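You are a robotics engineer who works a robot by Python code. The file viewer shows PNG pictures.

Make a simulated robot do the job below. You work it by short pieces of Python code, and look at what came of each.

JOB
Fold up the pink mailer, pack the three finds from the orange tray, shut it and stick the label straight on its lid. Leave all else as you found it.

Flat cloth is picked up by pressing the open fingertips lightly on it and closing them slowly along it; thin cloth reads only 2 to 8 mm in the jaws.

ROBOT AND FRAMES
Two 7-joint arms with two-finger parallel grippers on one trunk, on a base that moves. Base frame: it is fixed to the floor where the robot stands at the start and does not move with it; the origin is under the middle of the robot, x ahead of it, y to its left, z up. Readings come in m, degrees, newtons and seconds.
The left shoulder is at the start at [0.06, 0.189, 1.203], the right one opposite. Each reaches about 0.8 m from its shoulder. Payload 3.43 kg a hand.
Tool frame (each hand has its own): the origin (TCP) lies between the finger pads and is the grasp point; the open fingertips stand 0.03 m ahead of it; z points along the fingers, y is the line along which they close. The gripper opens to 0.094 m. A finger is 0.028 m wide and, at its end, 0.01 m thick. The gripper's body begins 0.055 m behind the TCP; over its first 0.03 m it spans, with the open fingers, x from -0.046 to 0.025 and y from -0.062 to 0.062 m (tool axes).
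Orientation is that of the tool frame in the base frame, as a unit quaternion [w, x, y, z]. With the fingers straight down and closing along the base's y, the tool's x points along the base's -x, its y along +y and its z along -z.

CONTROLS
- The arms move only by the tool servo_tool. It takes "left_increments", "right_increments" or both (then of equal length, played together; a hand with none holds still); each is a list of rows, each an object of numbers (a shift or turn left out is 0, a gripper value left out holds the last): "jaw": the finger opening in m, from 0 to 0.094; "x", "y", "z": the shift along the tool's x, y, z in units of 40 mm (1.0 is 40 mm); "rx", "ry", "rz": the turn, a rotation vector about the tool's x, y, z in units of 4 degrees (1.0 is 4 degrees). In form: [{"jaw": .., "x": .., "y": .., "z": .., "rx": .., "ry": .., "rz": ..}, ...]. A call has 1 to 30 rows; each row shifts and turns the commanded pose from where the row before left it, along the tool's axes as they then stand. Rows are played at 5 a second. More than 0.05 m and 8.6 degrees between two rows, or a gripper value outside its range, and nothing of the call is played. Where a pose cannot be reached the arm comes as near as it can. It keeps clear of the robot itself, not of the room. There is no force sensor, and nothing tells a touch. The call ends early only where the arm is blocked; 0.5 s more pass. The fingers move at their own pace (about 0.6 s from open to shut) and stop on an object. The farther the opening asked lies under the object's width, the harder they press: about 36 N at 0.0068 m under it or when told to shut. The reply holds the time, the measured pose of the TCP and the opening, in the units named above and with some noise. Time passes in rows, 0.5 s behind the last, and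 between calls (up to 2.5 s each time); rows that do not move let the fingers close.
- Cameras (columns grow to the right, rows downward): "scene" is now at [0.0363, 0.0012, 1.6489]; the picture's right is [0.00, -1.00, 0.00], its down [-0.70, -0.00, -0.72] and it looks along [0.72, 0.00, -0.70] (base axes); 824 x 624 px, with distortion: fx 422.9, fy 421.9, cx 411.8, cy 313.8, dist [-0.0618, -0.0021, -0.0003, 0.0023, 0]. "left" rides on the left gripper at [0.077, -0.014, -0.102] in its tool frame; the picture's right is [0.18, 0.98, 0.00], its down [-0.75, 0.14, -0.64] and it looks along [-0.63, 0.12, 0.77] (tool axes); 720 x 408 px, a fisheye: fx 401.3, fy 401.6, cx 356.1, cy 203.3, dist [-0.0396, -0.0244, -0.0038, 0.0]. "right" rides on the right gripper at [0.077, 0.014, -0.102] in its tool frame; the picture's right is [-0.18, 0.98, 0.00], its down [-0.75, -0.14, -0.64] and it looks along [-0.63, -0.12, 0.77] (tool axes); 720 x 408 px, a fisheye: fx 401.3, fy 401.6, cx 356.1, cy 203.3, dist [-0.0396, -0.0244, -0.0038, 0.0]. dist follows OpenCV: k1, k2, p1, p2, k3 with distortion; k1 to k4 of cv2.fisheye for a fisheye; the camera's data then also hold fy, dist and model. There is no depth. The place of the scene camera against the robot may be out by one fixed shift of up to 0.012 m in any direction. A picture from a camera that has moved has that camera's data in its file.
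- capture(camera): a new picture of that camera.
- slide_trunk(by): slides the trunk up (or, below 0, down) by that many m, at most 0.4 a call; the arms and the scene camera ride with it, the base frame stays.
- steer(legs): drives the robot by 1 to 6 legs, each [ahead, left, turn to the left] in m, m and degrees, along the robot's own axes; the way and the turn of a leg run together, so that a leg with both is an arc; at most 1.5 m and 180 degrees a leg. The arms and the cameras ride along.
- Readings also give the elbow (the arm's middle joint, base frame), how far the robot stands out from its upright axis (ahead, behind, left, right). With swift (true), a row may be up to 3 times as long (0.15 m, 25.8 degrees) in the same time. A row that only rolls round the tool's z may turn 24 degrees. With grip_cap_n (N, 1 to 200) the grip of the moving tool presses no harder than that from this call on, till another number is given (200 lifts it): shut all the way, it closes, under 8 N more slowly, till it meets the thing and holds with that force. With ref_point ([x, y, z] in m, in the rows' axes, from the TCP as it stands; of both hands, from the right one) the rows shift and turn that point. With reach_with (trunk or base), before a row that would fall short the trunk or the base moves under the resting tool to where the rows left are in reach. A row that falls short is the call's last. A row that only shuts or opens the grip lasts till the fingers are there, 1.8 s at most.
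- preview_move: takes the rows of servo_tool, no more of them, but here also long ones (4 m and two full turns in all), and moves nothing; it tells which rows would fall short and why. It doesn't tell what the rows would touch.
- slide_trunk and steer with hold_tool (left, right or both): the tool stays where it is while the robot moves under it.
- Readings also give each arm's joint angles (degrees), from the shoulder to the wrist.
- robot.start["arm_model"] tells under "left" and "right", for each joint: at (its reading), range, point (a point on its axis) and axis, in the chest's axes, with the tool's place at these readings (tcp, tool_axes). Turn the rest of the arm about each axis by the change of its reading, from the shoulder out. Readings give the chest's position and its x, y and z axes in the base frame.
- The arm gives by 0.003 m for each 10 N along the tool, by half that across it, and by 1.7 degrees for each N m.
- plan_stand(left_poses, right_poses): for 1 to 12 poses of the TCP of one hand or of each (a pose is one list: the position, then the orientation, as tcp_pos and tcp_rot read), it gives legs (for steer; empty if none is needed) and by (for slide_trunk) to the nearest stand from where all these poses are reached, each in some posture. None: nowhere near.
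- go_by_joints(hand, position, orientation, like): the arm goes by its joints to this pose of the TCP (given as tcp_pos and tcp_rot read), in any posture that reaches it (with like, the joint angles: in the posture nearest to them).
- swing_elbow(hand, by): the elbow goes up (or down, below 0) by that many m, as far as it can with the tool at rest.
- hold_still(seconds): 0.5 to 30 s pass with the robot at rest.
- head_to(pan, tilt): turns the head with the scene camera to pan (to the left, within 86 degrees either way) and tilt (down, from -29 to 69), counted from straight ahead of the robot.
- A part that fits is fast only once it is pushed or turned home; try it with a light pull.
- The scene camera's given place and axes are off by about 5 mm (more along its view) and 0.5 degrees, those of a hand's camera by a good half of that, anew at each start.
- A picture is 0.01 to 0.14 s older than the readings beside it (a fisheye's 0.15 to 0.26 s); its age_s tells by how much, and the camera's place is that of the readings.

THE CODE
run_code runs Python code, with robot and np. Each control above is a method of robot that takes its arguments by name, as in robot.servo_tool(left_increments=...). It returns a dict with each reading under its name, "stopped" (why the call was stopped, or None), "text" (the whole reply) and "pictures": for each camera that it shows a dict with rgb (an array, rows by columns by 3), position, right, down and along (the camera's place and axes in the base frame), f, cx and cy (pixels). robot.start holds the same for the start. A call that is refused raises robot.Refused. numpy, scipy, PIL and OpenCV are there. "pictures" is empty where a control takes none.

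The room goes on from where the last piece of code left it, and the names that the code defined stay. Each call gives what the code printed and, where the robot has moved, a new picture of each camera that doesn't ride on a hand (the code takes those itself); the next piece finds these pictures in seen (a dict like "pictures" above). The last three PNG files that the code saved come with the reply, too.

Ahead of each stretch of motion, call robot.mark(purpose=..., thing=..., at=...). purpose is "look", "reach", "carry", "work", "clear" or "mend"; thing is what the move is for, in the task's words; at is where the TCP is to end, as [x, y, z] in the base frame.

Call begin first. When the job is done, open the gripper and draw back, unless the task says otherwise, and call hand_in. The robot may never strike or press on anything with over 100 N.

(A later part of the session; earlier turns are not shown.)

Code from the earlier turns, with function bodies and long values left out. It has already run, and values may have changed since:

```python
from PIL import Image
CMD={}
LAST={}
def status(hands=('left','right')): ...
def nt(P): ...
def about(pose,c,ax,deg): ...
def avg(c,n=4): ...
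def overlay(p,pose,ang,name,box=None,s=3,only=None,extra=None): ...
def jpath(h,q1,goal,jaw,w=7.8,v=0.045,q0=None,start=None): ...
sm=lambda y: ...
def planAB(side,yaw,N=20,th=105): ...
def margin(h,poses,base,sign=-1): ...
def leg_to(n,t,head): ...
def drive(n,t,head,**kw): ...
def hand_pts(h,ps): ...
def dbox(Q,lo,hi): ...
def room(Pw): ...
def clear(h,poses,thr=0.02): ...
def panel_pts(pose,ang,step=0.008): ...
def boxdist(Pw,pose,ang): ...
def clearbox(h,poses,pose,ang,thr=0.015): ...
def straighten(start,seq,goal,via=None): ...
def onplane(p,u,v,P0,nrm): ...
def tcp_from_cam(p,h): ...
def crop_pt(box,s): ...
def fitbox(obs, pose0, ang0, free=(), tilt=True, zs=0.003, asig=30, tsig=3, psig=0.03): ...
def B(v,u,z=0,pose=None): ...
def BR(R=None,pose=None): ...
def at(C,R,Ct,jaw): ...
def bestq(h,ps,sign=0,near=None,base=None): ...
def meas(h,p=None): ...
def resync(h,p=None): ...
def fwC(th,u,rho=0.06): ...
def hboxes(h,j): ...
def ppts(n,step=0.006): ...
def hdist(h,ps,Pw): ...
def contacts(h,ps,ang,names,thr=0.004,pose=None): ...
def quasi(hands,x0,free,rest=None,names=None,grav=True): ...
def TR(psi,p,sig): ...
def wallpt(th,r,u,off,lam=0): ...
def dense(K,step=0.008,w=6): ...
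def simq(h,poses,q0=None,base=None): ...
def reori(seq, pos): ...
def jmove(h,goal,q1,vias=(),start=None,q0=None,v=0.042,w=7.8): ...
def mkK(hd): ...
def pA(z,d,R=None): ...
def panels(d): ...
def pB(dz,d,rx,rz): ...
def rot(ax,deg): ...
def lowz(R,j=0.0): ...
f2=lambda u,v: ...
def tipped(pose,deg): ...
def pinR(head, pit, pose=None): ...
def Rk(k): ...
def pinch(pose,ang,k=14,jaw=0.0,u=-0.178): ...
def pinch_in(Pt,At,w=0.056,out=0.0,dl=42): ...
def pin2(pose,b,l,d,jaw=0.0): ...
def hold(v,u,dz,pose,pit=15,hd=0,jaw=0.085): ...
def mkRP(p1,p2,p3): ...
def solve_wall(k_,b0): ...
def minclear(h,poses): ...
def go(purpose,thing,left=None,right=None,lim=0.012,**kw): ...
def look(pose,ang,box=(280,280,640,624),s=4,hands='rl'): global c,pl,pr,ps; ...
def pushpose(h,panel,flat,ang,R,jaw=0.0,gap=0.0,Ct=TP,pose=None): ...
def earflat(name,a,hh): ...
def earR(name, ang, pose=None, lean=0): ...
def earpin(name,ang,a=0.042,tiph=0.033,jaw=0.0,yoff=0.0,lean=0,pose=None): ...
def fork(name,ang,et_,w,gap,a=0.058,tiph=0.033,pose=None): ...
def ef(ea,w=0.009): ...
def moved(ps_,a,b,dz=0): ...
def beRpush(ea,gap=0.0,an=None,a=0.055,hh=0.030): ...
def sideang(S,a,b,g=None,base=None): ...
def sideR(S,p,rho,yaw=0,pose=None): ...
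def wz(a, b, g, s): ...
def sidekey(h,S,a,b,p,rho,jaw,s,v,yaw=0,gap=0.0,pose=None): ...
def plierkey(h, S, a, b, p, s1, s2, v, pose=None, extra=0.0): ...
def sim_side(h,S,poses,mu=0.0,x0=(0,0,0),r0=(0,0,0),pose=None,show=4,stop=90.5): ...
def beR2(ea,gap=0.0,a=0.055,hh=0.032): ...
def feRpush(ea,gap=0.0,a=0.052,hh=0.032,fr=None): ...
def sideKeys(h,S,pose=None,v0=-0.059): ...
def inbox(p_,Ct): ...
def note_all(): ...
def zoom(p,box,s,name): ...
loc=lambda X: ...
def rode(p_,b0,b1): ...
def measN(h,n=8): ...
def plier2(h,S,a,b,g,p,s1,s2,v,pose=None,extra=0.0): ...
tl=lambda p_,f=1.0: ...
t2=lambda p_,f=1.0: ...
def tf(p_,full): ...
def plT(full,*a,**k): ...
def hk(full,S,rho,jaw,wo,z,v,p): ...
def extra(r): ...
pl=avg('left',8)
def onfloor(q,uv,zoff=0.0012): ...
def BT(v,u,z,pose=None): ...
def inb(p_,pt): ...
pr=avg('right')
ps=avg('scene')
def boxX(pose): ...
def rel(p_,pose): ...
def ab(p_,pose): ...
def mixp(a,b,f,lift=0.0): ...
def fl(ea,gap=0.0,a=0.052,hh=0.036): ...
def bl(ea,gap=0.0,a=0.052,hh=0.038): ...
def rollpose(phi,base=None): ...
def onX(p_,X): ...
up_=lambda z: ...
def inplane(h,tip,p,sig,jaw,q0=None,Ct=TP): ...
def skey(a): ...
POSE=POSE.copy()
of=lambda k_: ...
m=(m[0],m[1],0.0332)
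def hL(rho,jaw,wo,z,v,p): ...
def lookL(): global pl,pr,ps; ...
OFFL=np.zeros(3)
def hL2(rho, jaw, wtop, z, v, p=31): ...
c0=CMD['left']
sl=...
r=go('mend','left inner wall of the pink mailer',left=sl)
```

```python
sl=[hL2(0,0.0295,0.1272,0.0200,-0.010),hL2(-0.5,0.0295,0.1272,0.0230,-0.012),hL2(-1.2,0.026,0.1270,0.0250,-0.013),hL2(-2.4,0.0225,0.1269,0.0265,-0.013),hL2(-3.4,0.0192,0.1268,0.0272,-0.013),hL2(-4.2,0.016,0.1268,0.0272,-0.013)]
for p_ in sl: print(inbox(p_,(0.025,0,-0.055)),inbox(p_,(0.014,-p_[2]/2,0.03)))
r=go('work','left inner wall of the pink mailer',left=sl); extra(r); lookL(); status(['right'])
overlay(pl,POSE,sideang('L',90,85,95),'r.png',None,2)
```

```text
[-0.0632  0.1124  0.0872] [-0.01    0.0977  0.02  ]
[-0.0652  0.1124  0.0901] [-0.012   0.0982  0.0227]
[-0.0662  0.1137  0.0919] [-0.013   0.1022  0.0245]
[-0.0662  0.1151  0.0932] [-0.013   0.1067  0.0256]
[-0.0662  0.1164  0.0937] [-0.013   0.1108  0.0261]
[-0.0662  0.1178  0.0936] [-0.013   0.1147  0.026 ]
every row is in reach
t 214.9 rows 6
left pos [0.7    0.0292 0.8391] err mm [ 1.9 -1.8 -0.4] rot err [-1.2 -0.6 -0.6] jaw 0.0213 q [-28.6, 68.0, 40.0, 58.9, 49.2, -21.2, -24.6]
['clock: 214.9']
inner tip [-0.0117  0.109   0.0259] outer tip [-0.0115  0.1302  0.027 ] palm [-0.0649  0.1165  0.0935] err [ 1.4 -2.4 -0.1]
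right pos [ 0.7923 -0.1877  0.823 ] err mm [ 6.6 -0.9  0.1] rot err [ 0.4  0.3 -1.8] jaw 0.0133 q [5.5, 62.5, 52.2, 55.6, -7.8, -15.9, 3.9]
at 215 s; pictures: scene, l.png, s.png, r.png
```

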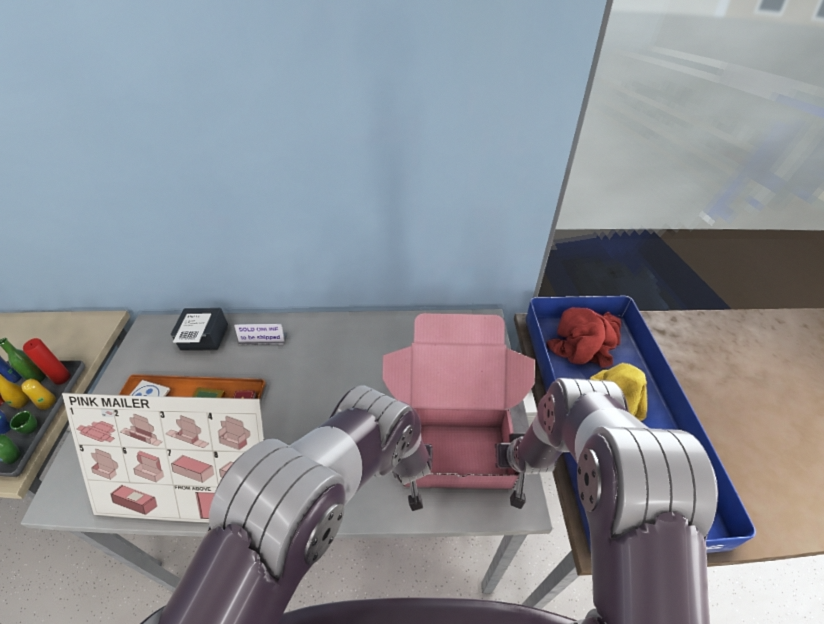

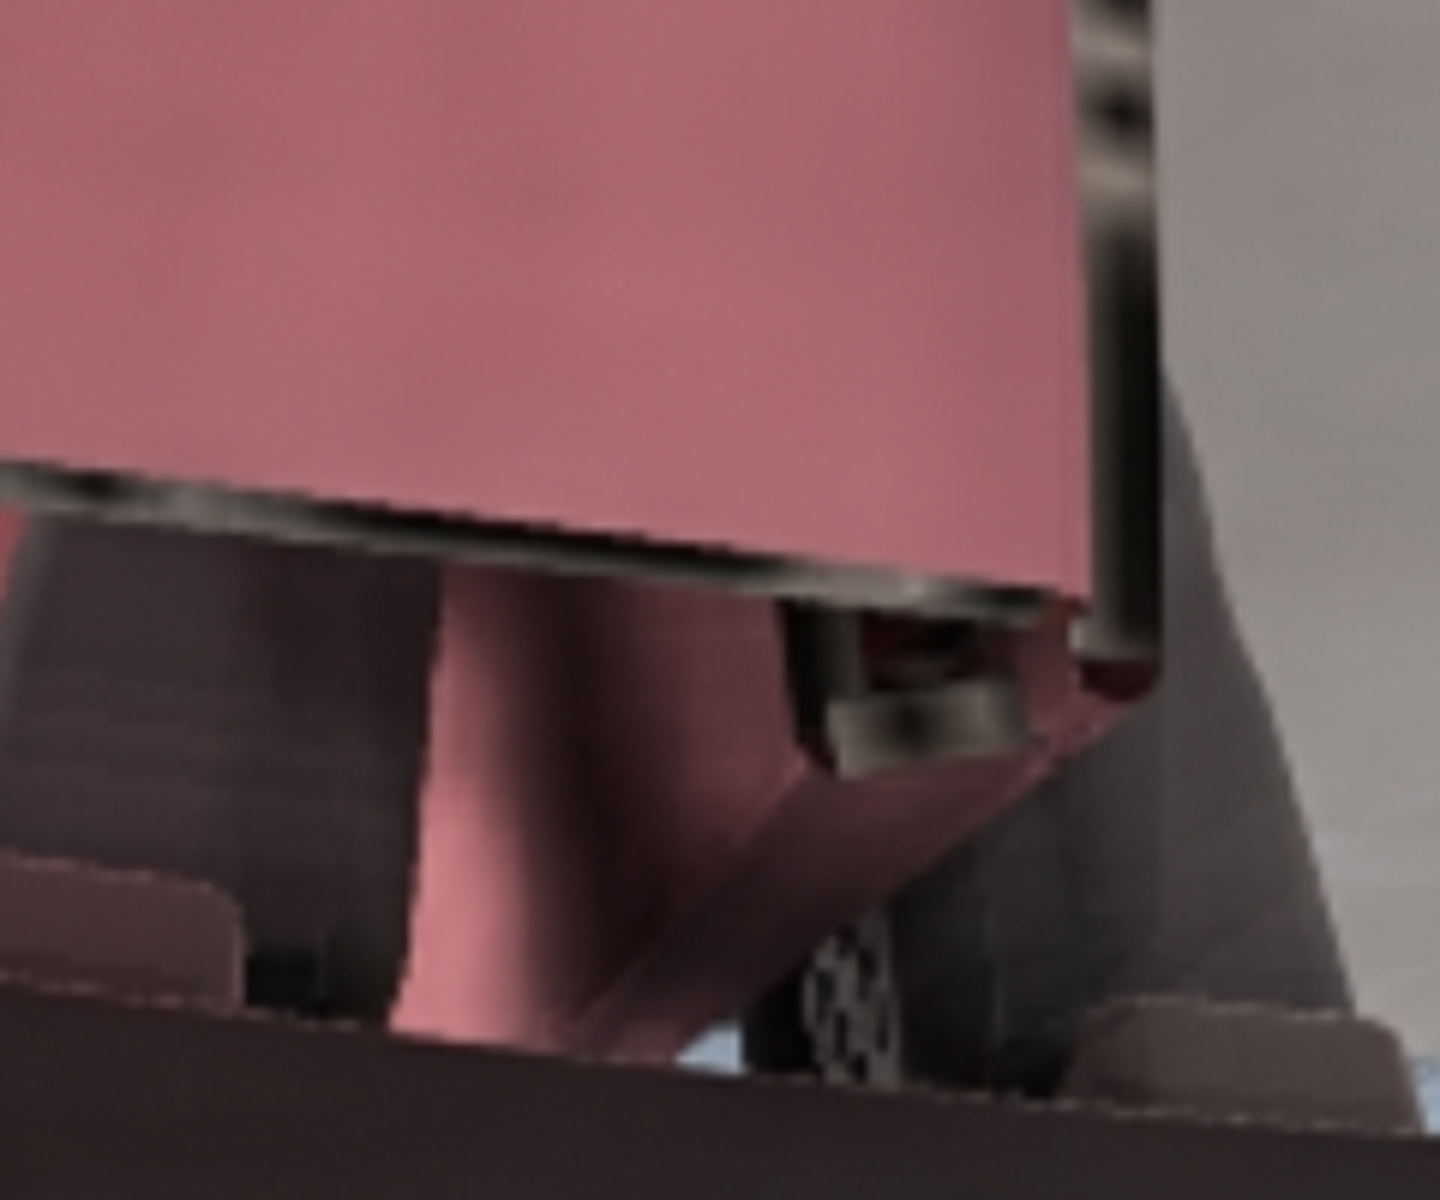

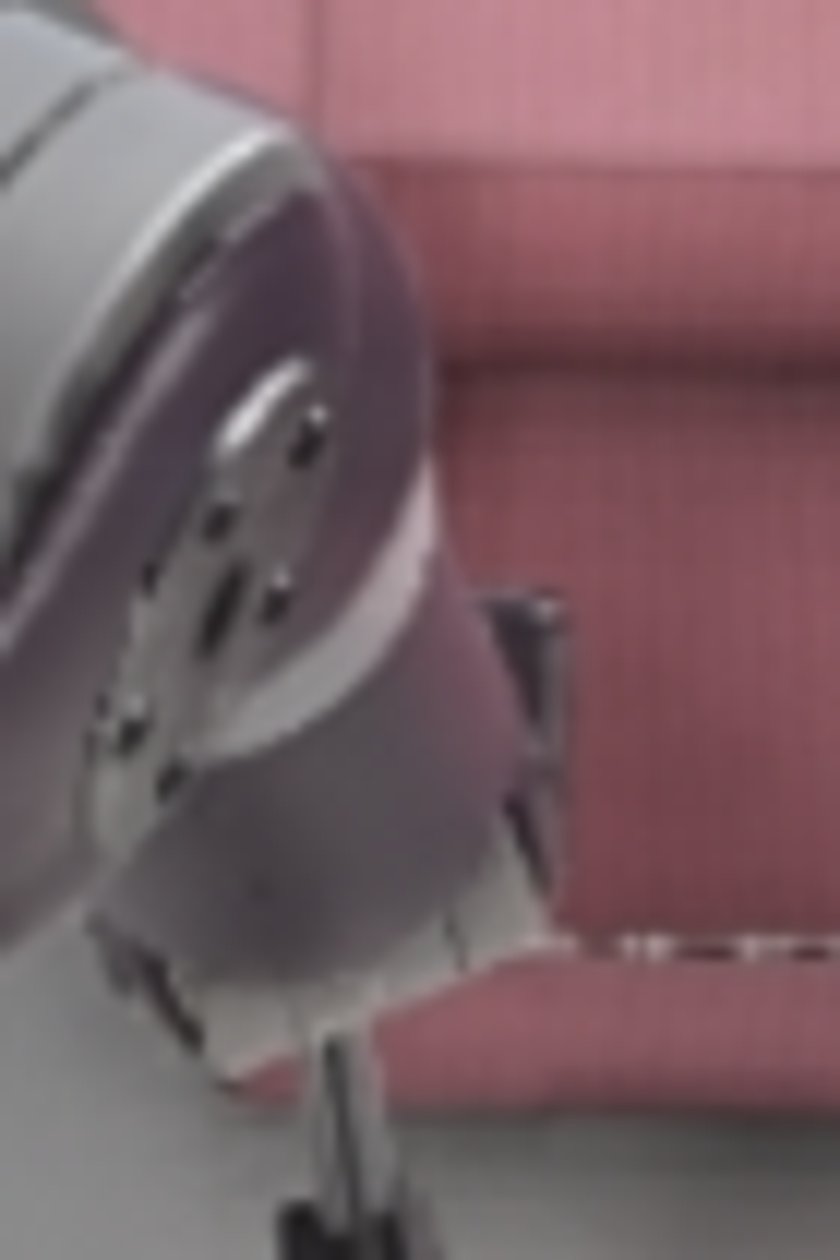

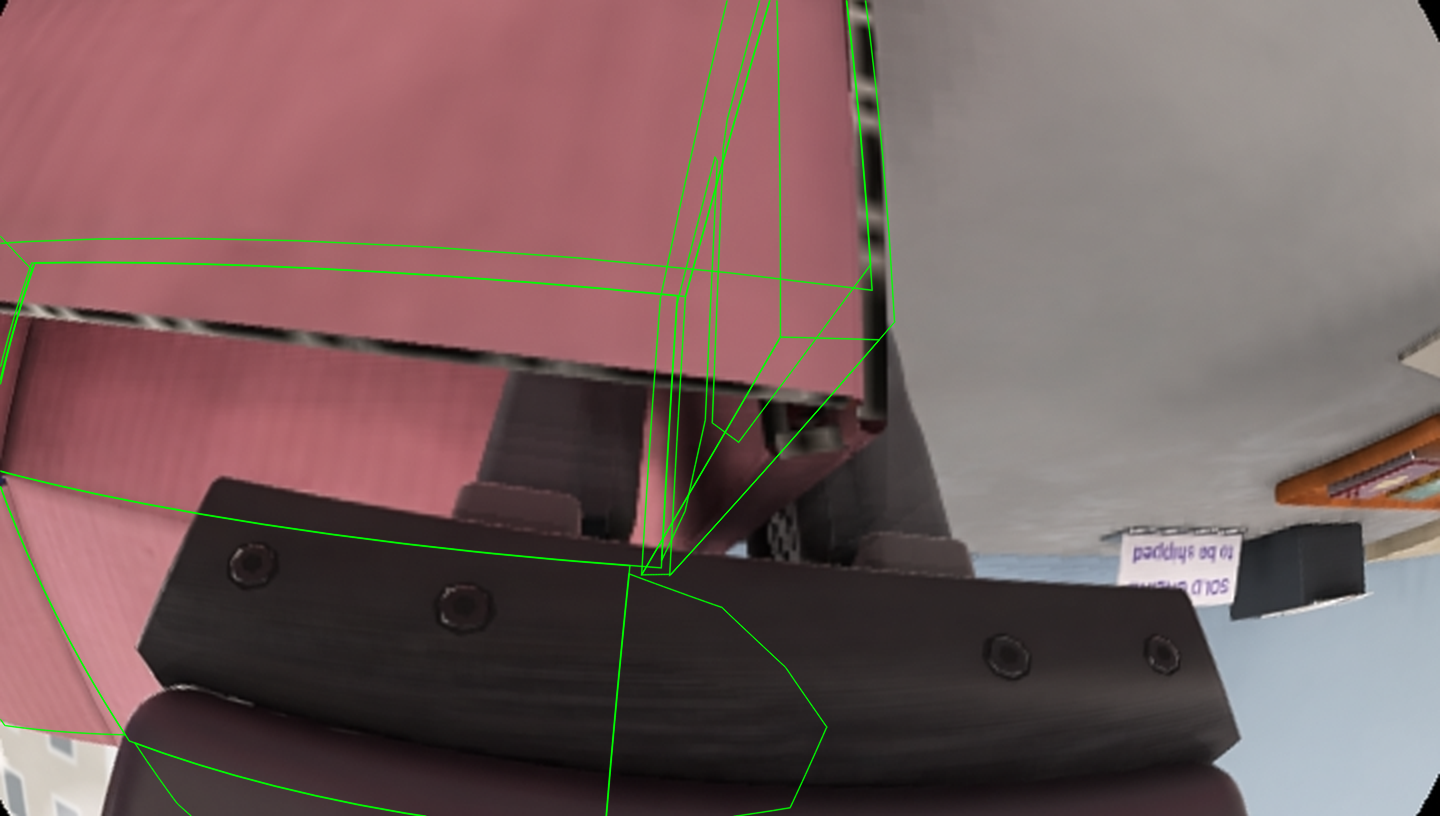

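```python
c0=tuple(CMD['left']); tipc=c0[0]+c0[1]@np.array([0.0,-0.008,0.03]); axu=BR()[:,1]
sl=[]
for f in (0.35,0.7,1.0):
    k_=about(c0,tipc,axu,-3.5*f); sl.append((k_[0]+axu*0.006*f+[0,0,0.001*f],k_[1],0.016))
sl.append(sl[-1])
print(np.round(BR().T@sl[-1][1][:,2],3))
r=go('work','left inner wall of the pink mailer',left=sl); extra(r); lookL(); status(['right'])
overlay(pl,POSE,sideang('L',90,85,95),'r.png',None,2)
```

```text
[ 0.566  0.063 -0.822]
every row is in reach
t 216.7 rows 4
left pos [0.6944 0.0351 0.8369] err mm [ 0.1 -0.8 -2.6] rot err [ 0.5  0.5 -0.1] jaw 0.0161 q [-29.4, 68.0, 41.9, 59.1, 47.9, -26.5, -22.7]
['clock: 216.7']
inner tip [-0.0129  0.1201  0.0242] outer tip [-0.013   0.1361  0.0255] palm [-0.07    0.1227  0.0886] err [-0.3 -0.9 -2.1]
right pos [ 0.7922 -0.1867  0.8236] err mm [6.5 0.1 0.7] rot err [ 0.  -0.  -1.4] jaw 0.0133 q [5.1, 62.3, 52.4, 55.5, -5.9, -15.9, 2.2]
at 217 s; pictures: scene, l.png, s.png, r.png
```

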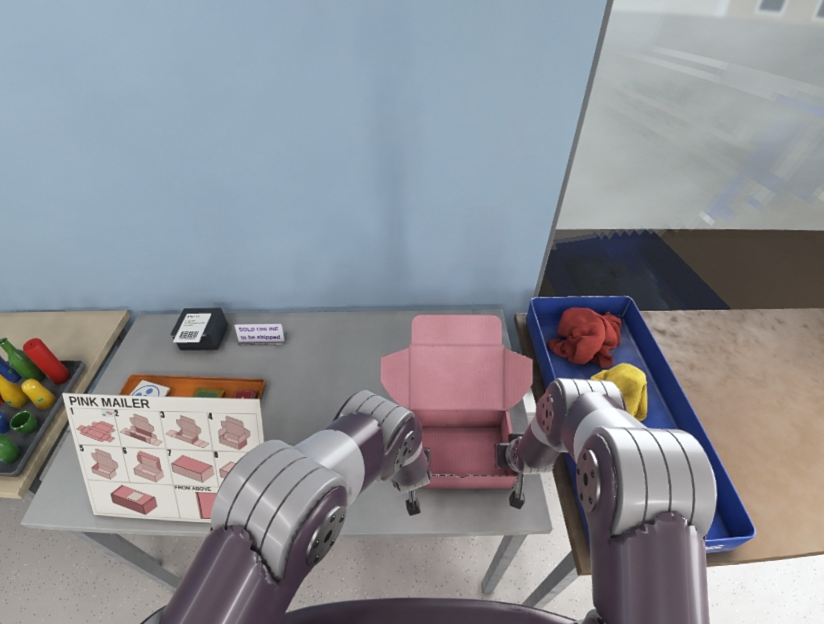

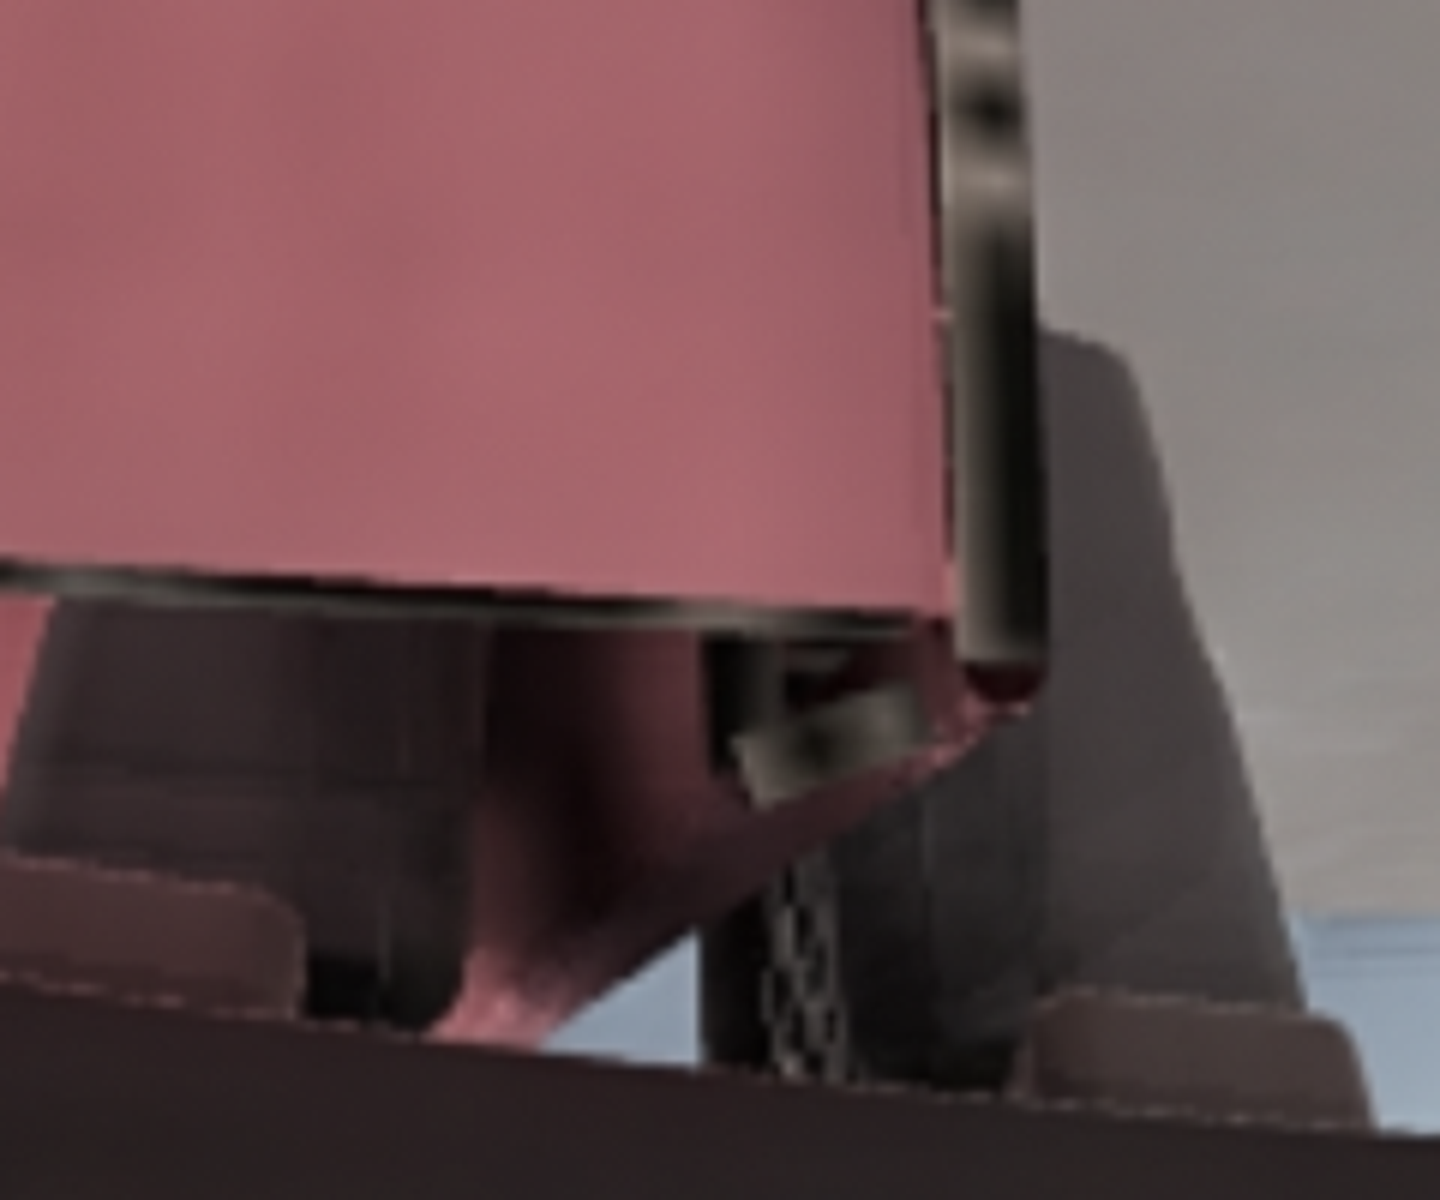

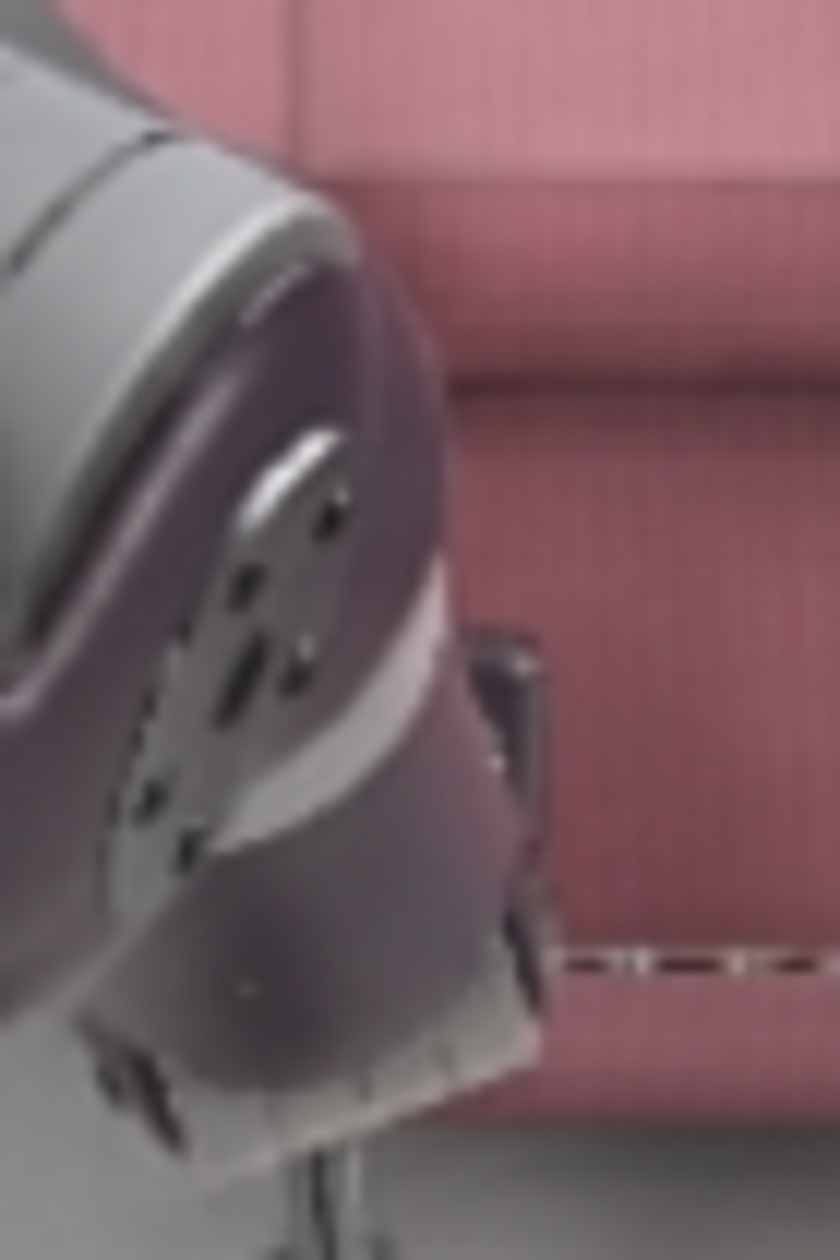

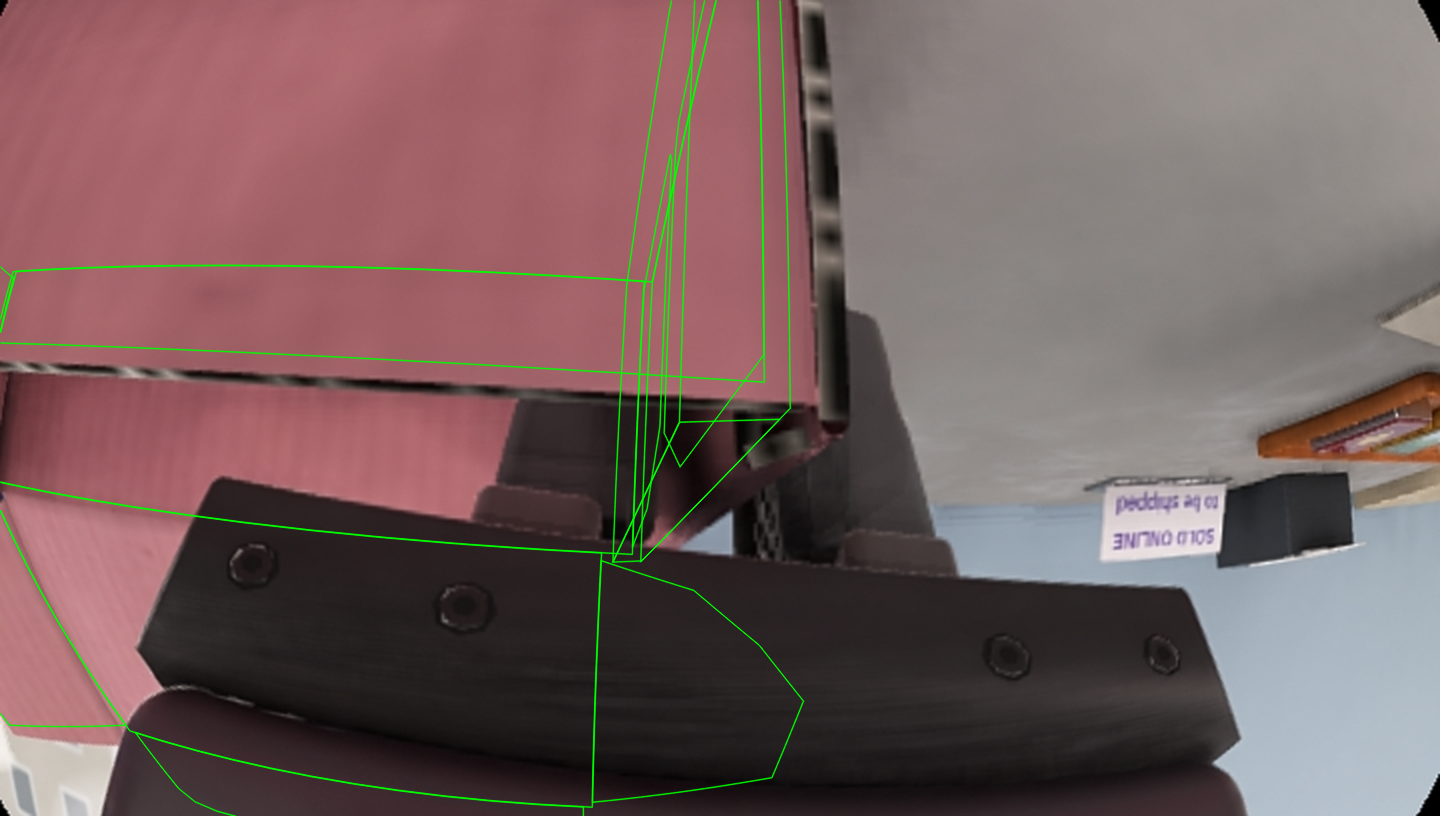

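```python
c0=tuple(CMD['left'])
sl=[(c0[0]+BR()@np.array([0.003*f,0,-dz_]),c0[1],0.016) for f,dz_ in ((0.6,0.004),(1,0.008),(1,0.011),(1,0.0135),(1,0.0135))]
r=go('work','left inner wall of the pink mailer',left=sl); extra(r); lookL(); status(['right'])
```

```text
every row is in reach
t 218.6 rows 5
left pos [0.6955 0.0376 0.829 ] err mm [-1.5  0.5  3. ] rot err [0.  0.9 0.1] jaw 0.0294 q [-28.9, 70.8, 40.3, 57.3, 48.6, -25.5, -23.7]
['clock: 218.6']
inner tip [-0.0114  0.1144  0.0135] outer tip [-0.0115  0.1437  0.0161] palm [-0.0678  0.1232  0.0791] err [-1.5 -0.1  1.4]
right pos [ 0.7921 -0.1872  0.8236] err mm [ 6.4 -0.4  0.7] rot err [-0.1  0.1 -1.6] jaw 0.0133 q [5.0, 62.5, 52.4, 55.4, -5.3, -15.8, 1.8]
at 219 s; pictures: scene, l.png, s.png
```

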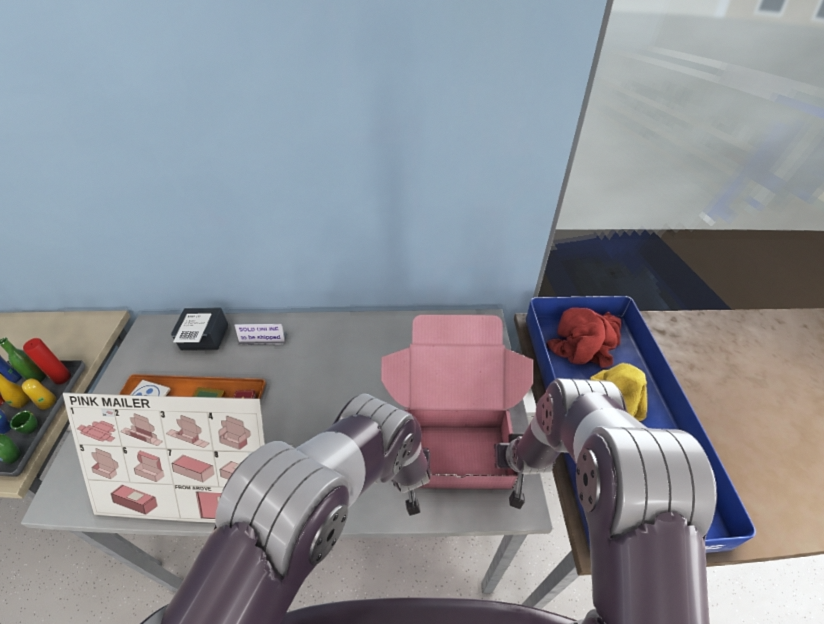

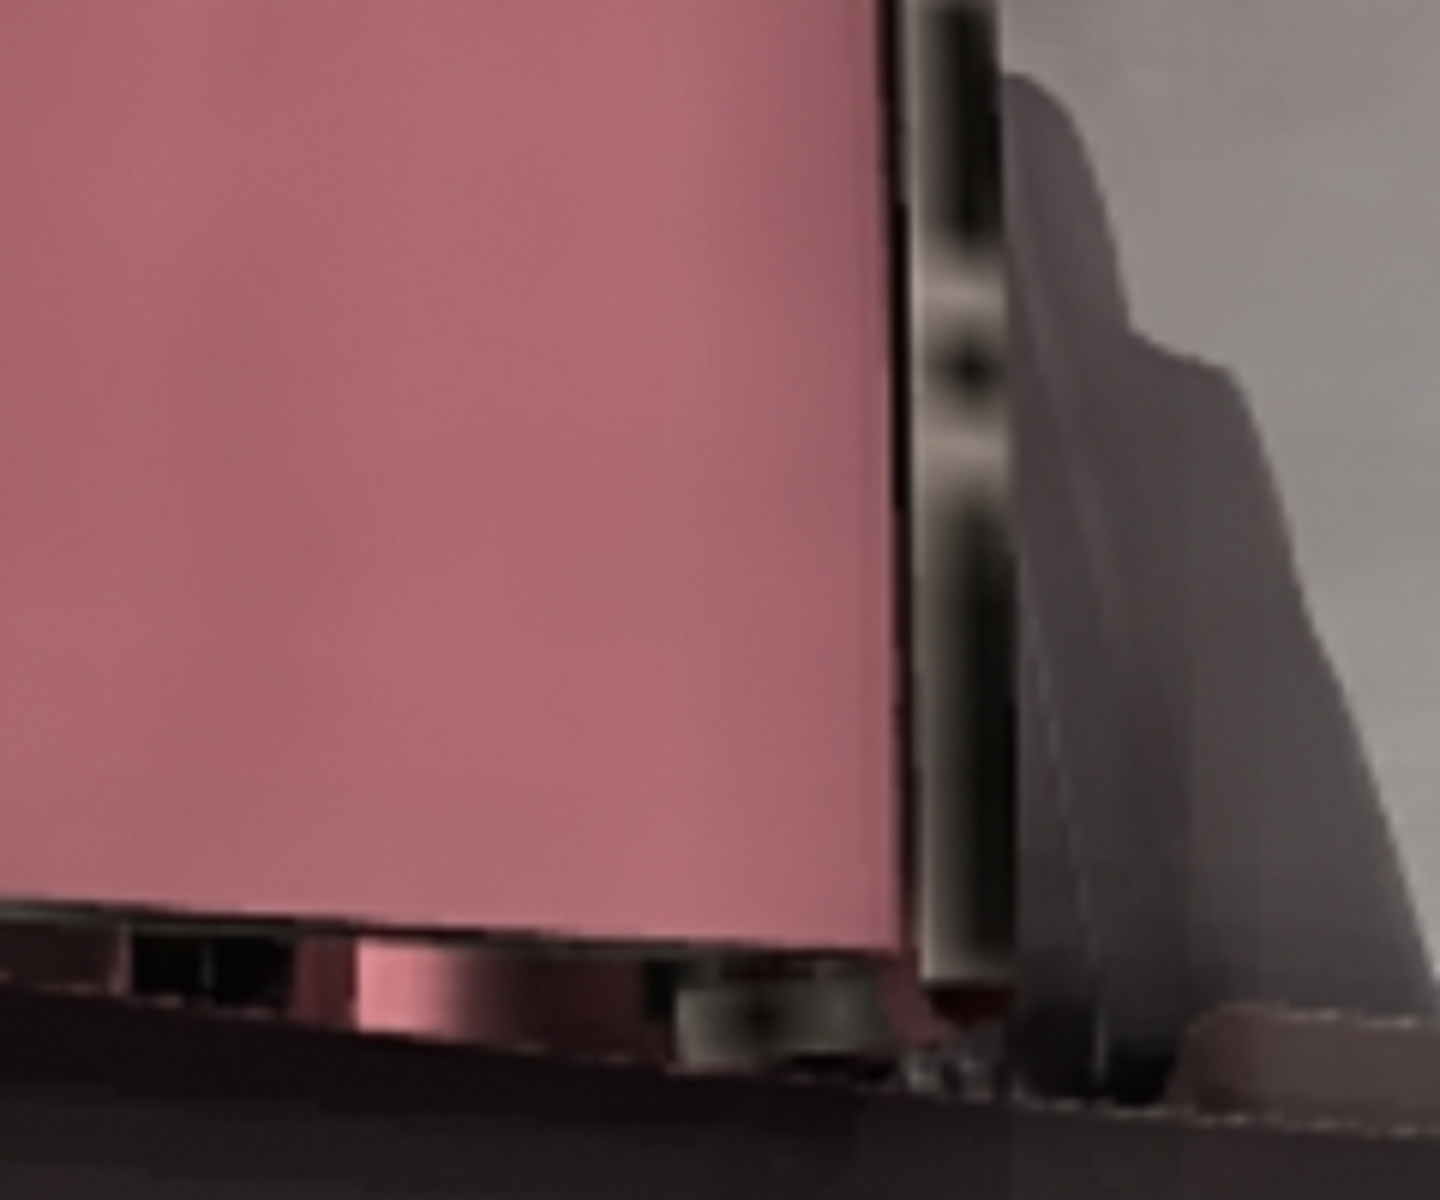

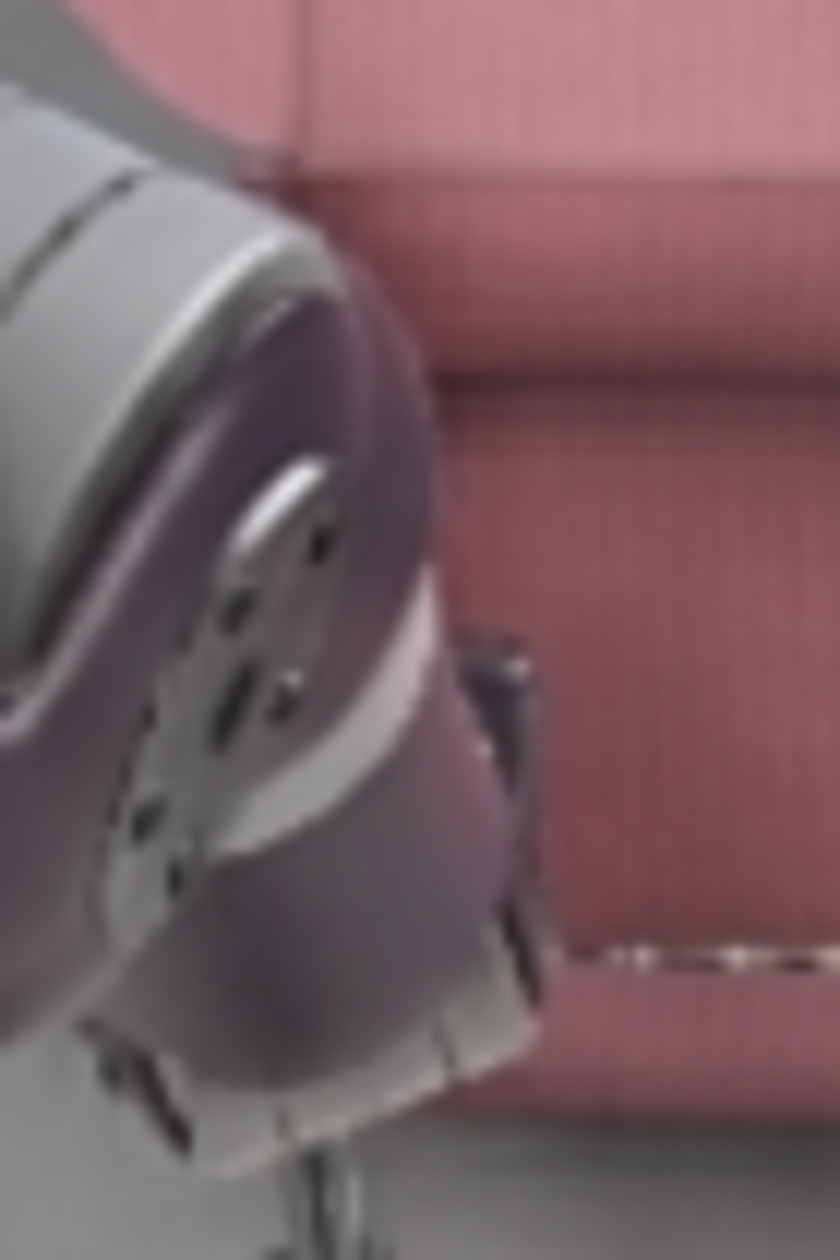

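```python
c0=tuple(CMD['left'])
pl2=avg('left'); zoom(pl2,(250,100,490,300),4,'a.png')
sl=[(c0[0]+[0,0,-0.004],c0[1],0.016)]*2
r=go('work','left inner wall of the pink mailer',left=sl); extra(r); lookL()
```

```text
every row is in reach
t 219.1 rows 2
left pos [0.696  0.0355 0.827 ] err mm [-1.  -1.6  5. ] rot err [ 0.4  1.  -0.1] jaw 0.0176 q [-29.1, 71.5, 39.7, 57.2, 49.3, -25.4, -24.5]
['clock: 219.1']
inner tip [-0.0092  0.1189  0.0138] outer tip [-0.0093  0.1364  0.0153] palm [-0.0656  0.1219  0.0789] err [ 0.8 -1.5  5.2]
at 219 s; pictures: scene, a.png, l.png, s.png
```

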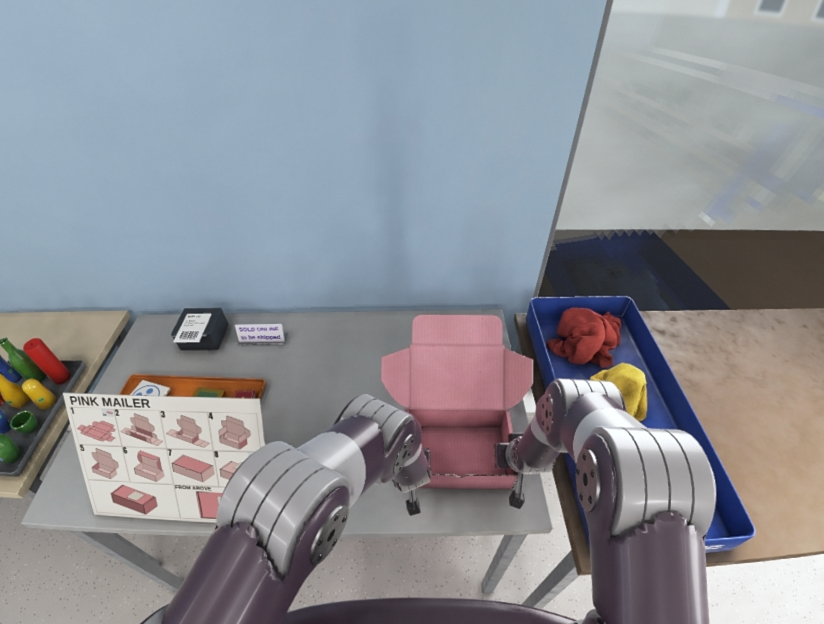

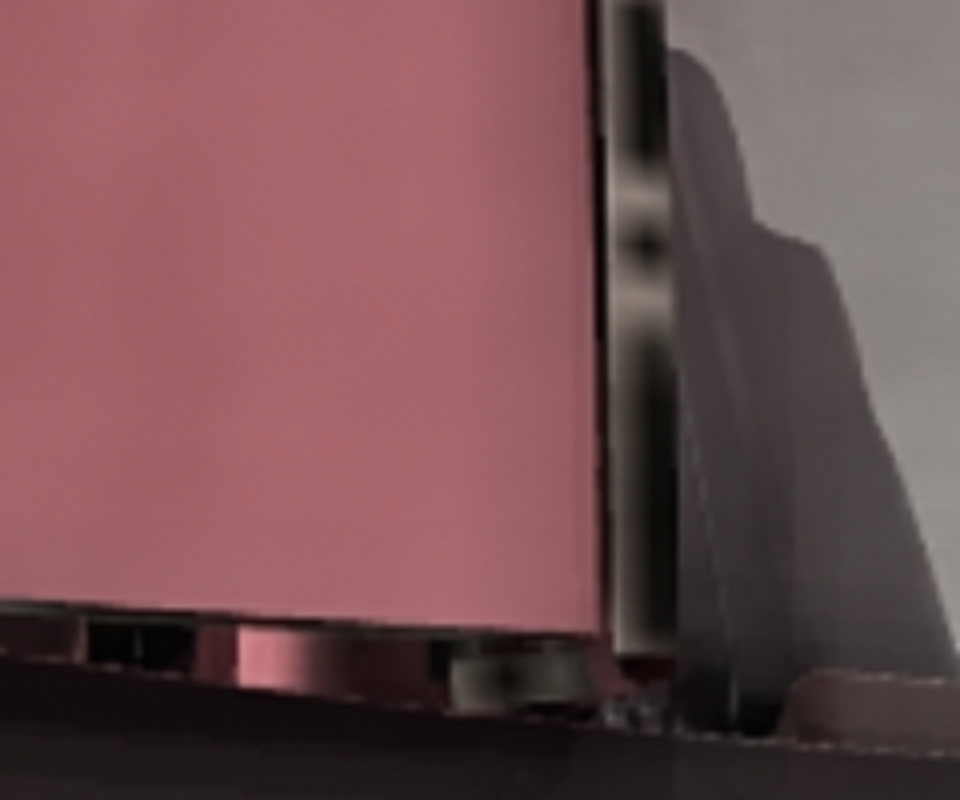

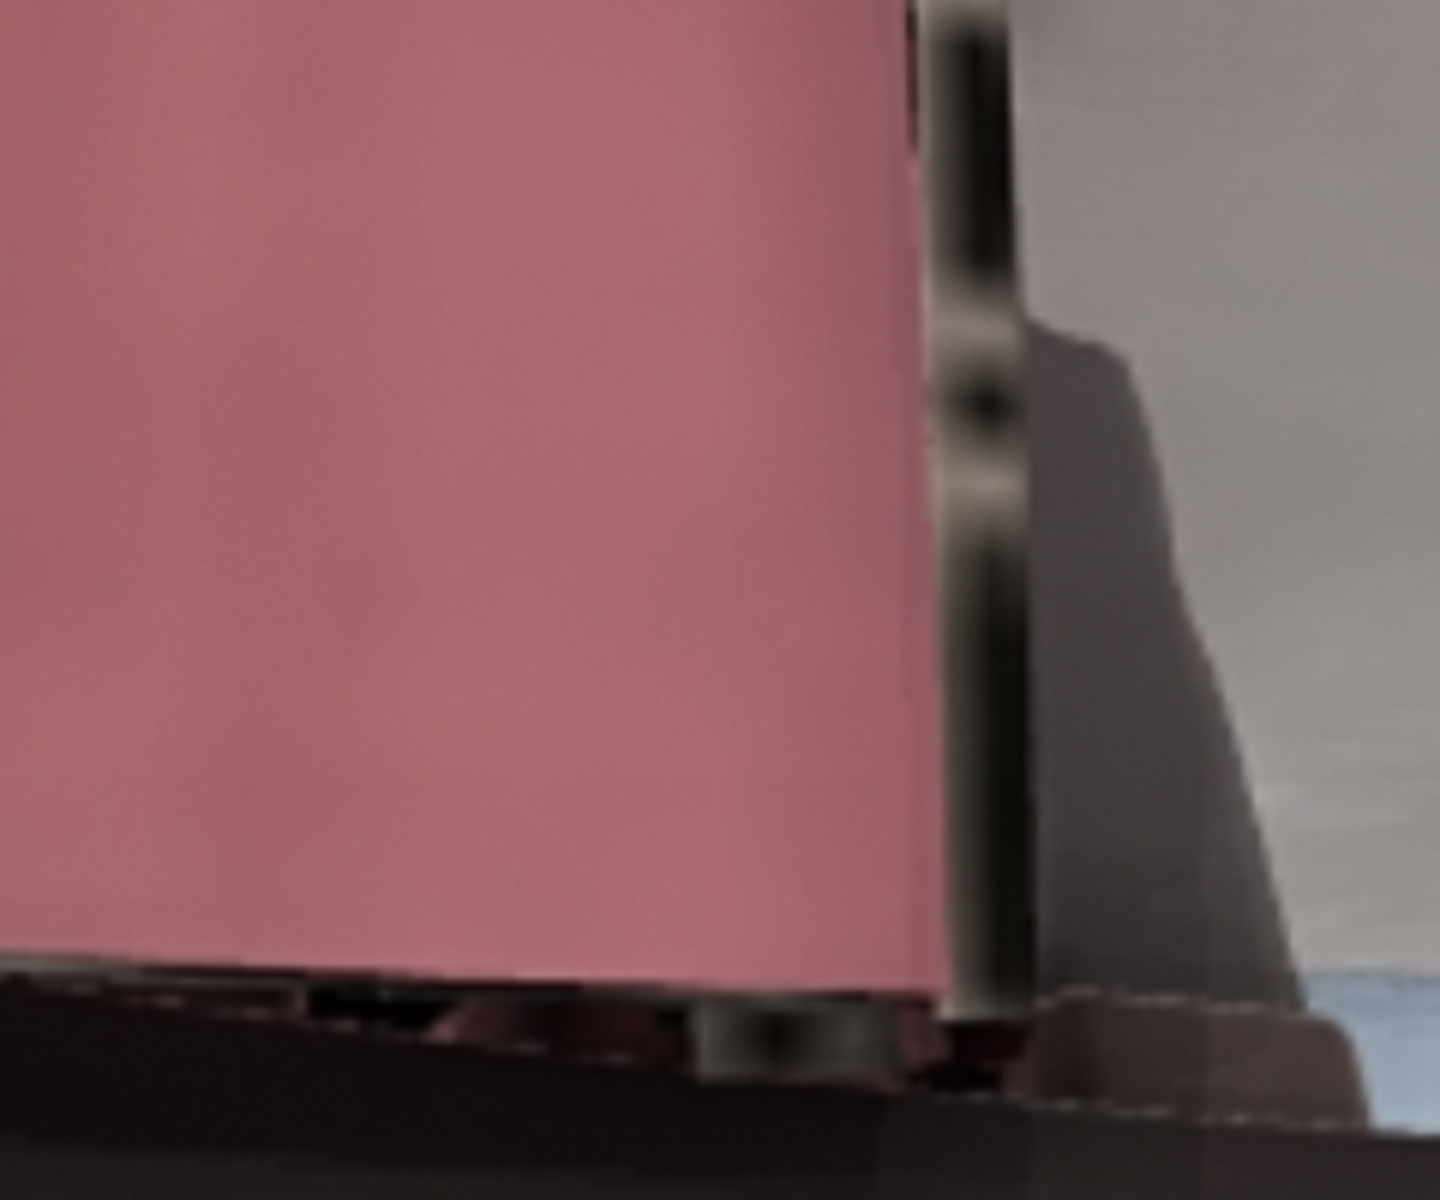

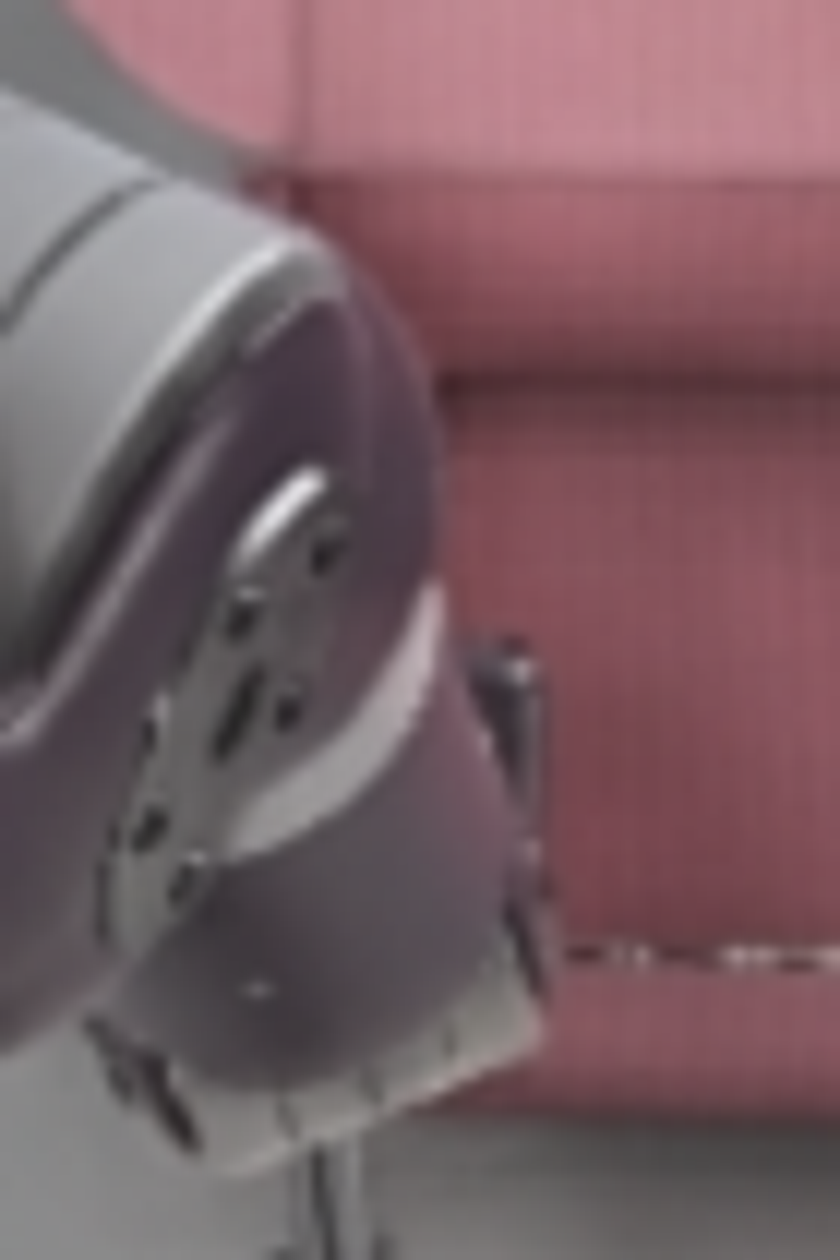

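```python
st=robot.start['pictures']; print(st.keys(), {k:np.round(v['position'],3) for k,v in st.items()})
Image.fromarray(st['scene']['rgb']).resize((1648,1248),Image.LANCZOS).save('a.png')
zoom(ps,(40,290,320,530),5,'b.png')
pics={k:v for k,v in globals().items() if isinstance(v,dict) and 'rgb' in v}
print({k:(np.round(nt(v['position']),2).tolist()) for k,v in pics.items()})
```

```text
dict_keys(['scene', 'right', 'left']) {'scene': array([0.036, 0.001, 1.649]), 'right': array([ 0.256, -0.092,  1.041]), 'left': array([0.413, 0.241, 1.045])}
{'S0': [0.03, -0.01, 1.65], 'pl': [0.53, -0.27, 0.87], 'L1': [0.35, 0.1, 1.15], 'S1': [0.03, -0.01, 1.65], 'q': [0.57, -0.19, 0.91], 'R1': [0.2, -0.19, 1.04], 'cS': [0.04, -0.01, 1.64], 'cL1': [0.36, 0.1, 1.14], 'cL0': [0.48, 0.05, 1.04], 'cR': [0.19, -0.19, 1.04], 'cS0': [0.04, -0.01, 1.64], 'ps': [0.18, -0.27, 1.74], 'S2': [0.06, -0.17, 1.65], 'L2': [0.31, 0.06, 1.15], 'R2': [0.29, -0.26, 1.04], 'R3': [0.41, -0.43, 0.76], 'S3': [0.06, -0.17, 1.65], 'R4': [0.46, -0.31, 0.92], 'S4': [0.06, -0.17, 1.65], 'L4': [0.31, 0.06, 1.15], 'S5': [0.06, -0.17, 1.65], 'R5': [0.41, -0.31, 0.92], 'S6': [0.07, -0.17, 1.65], 'R6': [0.4, -0.46, 0.91], 'L6': [0.5, -0.23, 0.92], 'S7': [0.06, -0.17, 1.65], 'R7': [0.54, -0.46, 0.9], 'L7': [0.5, -0.23, 0.9], 'S8': [0.06, -0.17, 1.65], 'R8': [0.44, -0.46, 0.94], 'L8': [0.5, -0.23, 0.9], 'S9': [0.22, -0.27, 1.65], 'R9': [0.58, -0.59, 1.0], 'L9': [0.5, -0.23, 0.92], 'pr': [0.53, -0.48, 0.88], 'R10': [0.66, -0.52, 0.91], 'L10': [0.43, -0.2, 0.87], 'R11': [0.61, -0.51, 0.86], 'S11': [0.22, -0.27, 1.65], 'R12': [0.68, -0.51, 0.92], 'S12': [0.22, -0.27, 1.65], 'R13': [0.71, -0.54, 0.93], 'S13': [0.22, -0.27, 1.65], 'R14': [0.58, -0.56, 0.86], 'S14': [0.22, -0.27, 1.66], 'R15': [0.63, -0.56, 0.84], 'S15': [0.22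, -0.27, 1.66], 'ps2': [0.22, -0.27, 1.66], 'pl2': [0.53, -0.27, 0.87], 'pr2': [0.6, -0.56, 0.94]}
at 219 s; pictures: a.png, b.png
```

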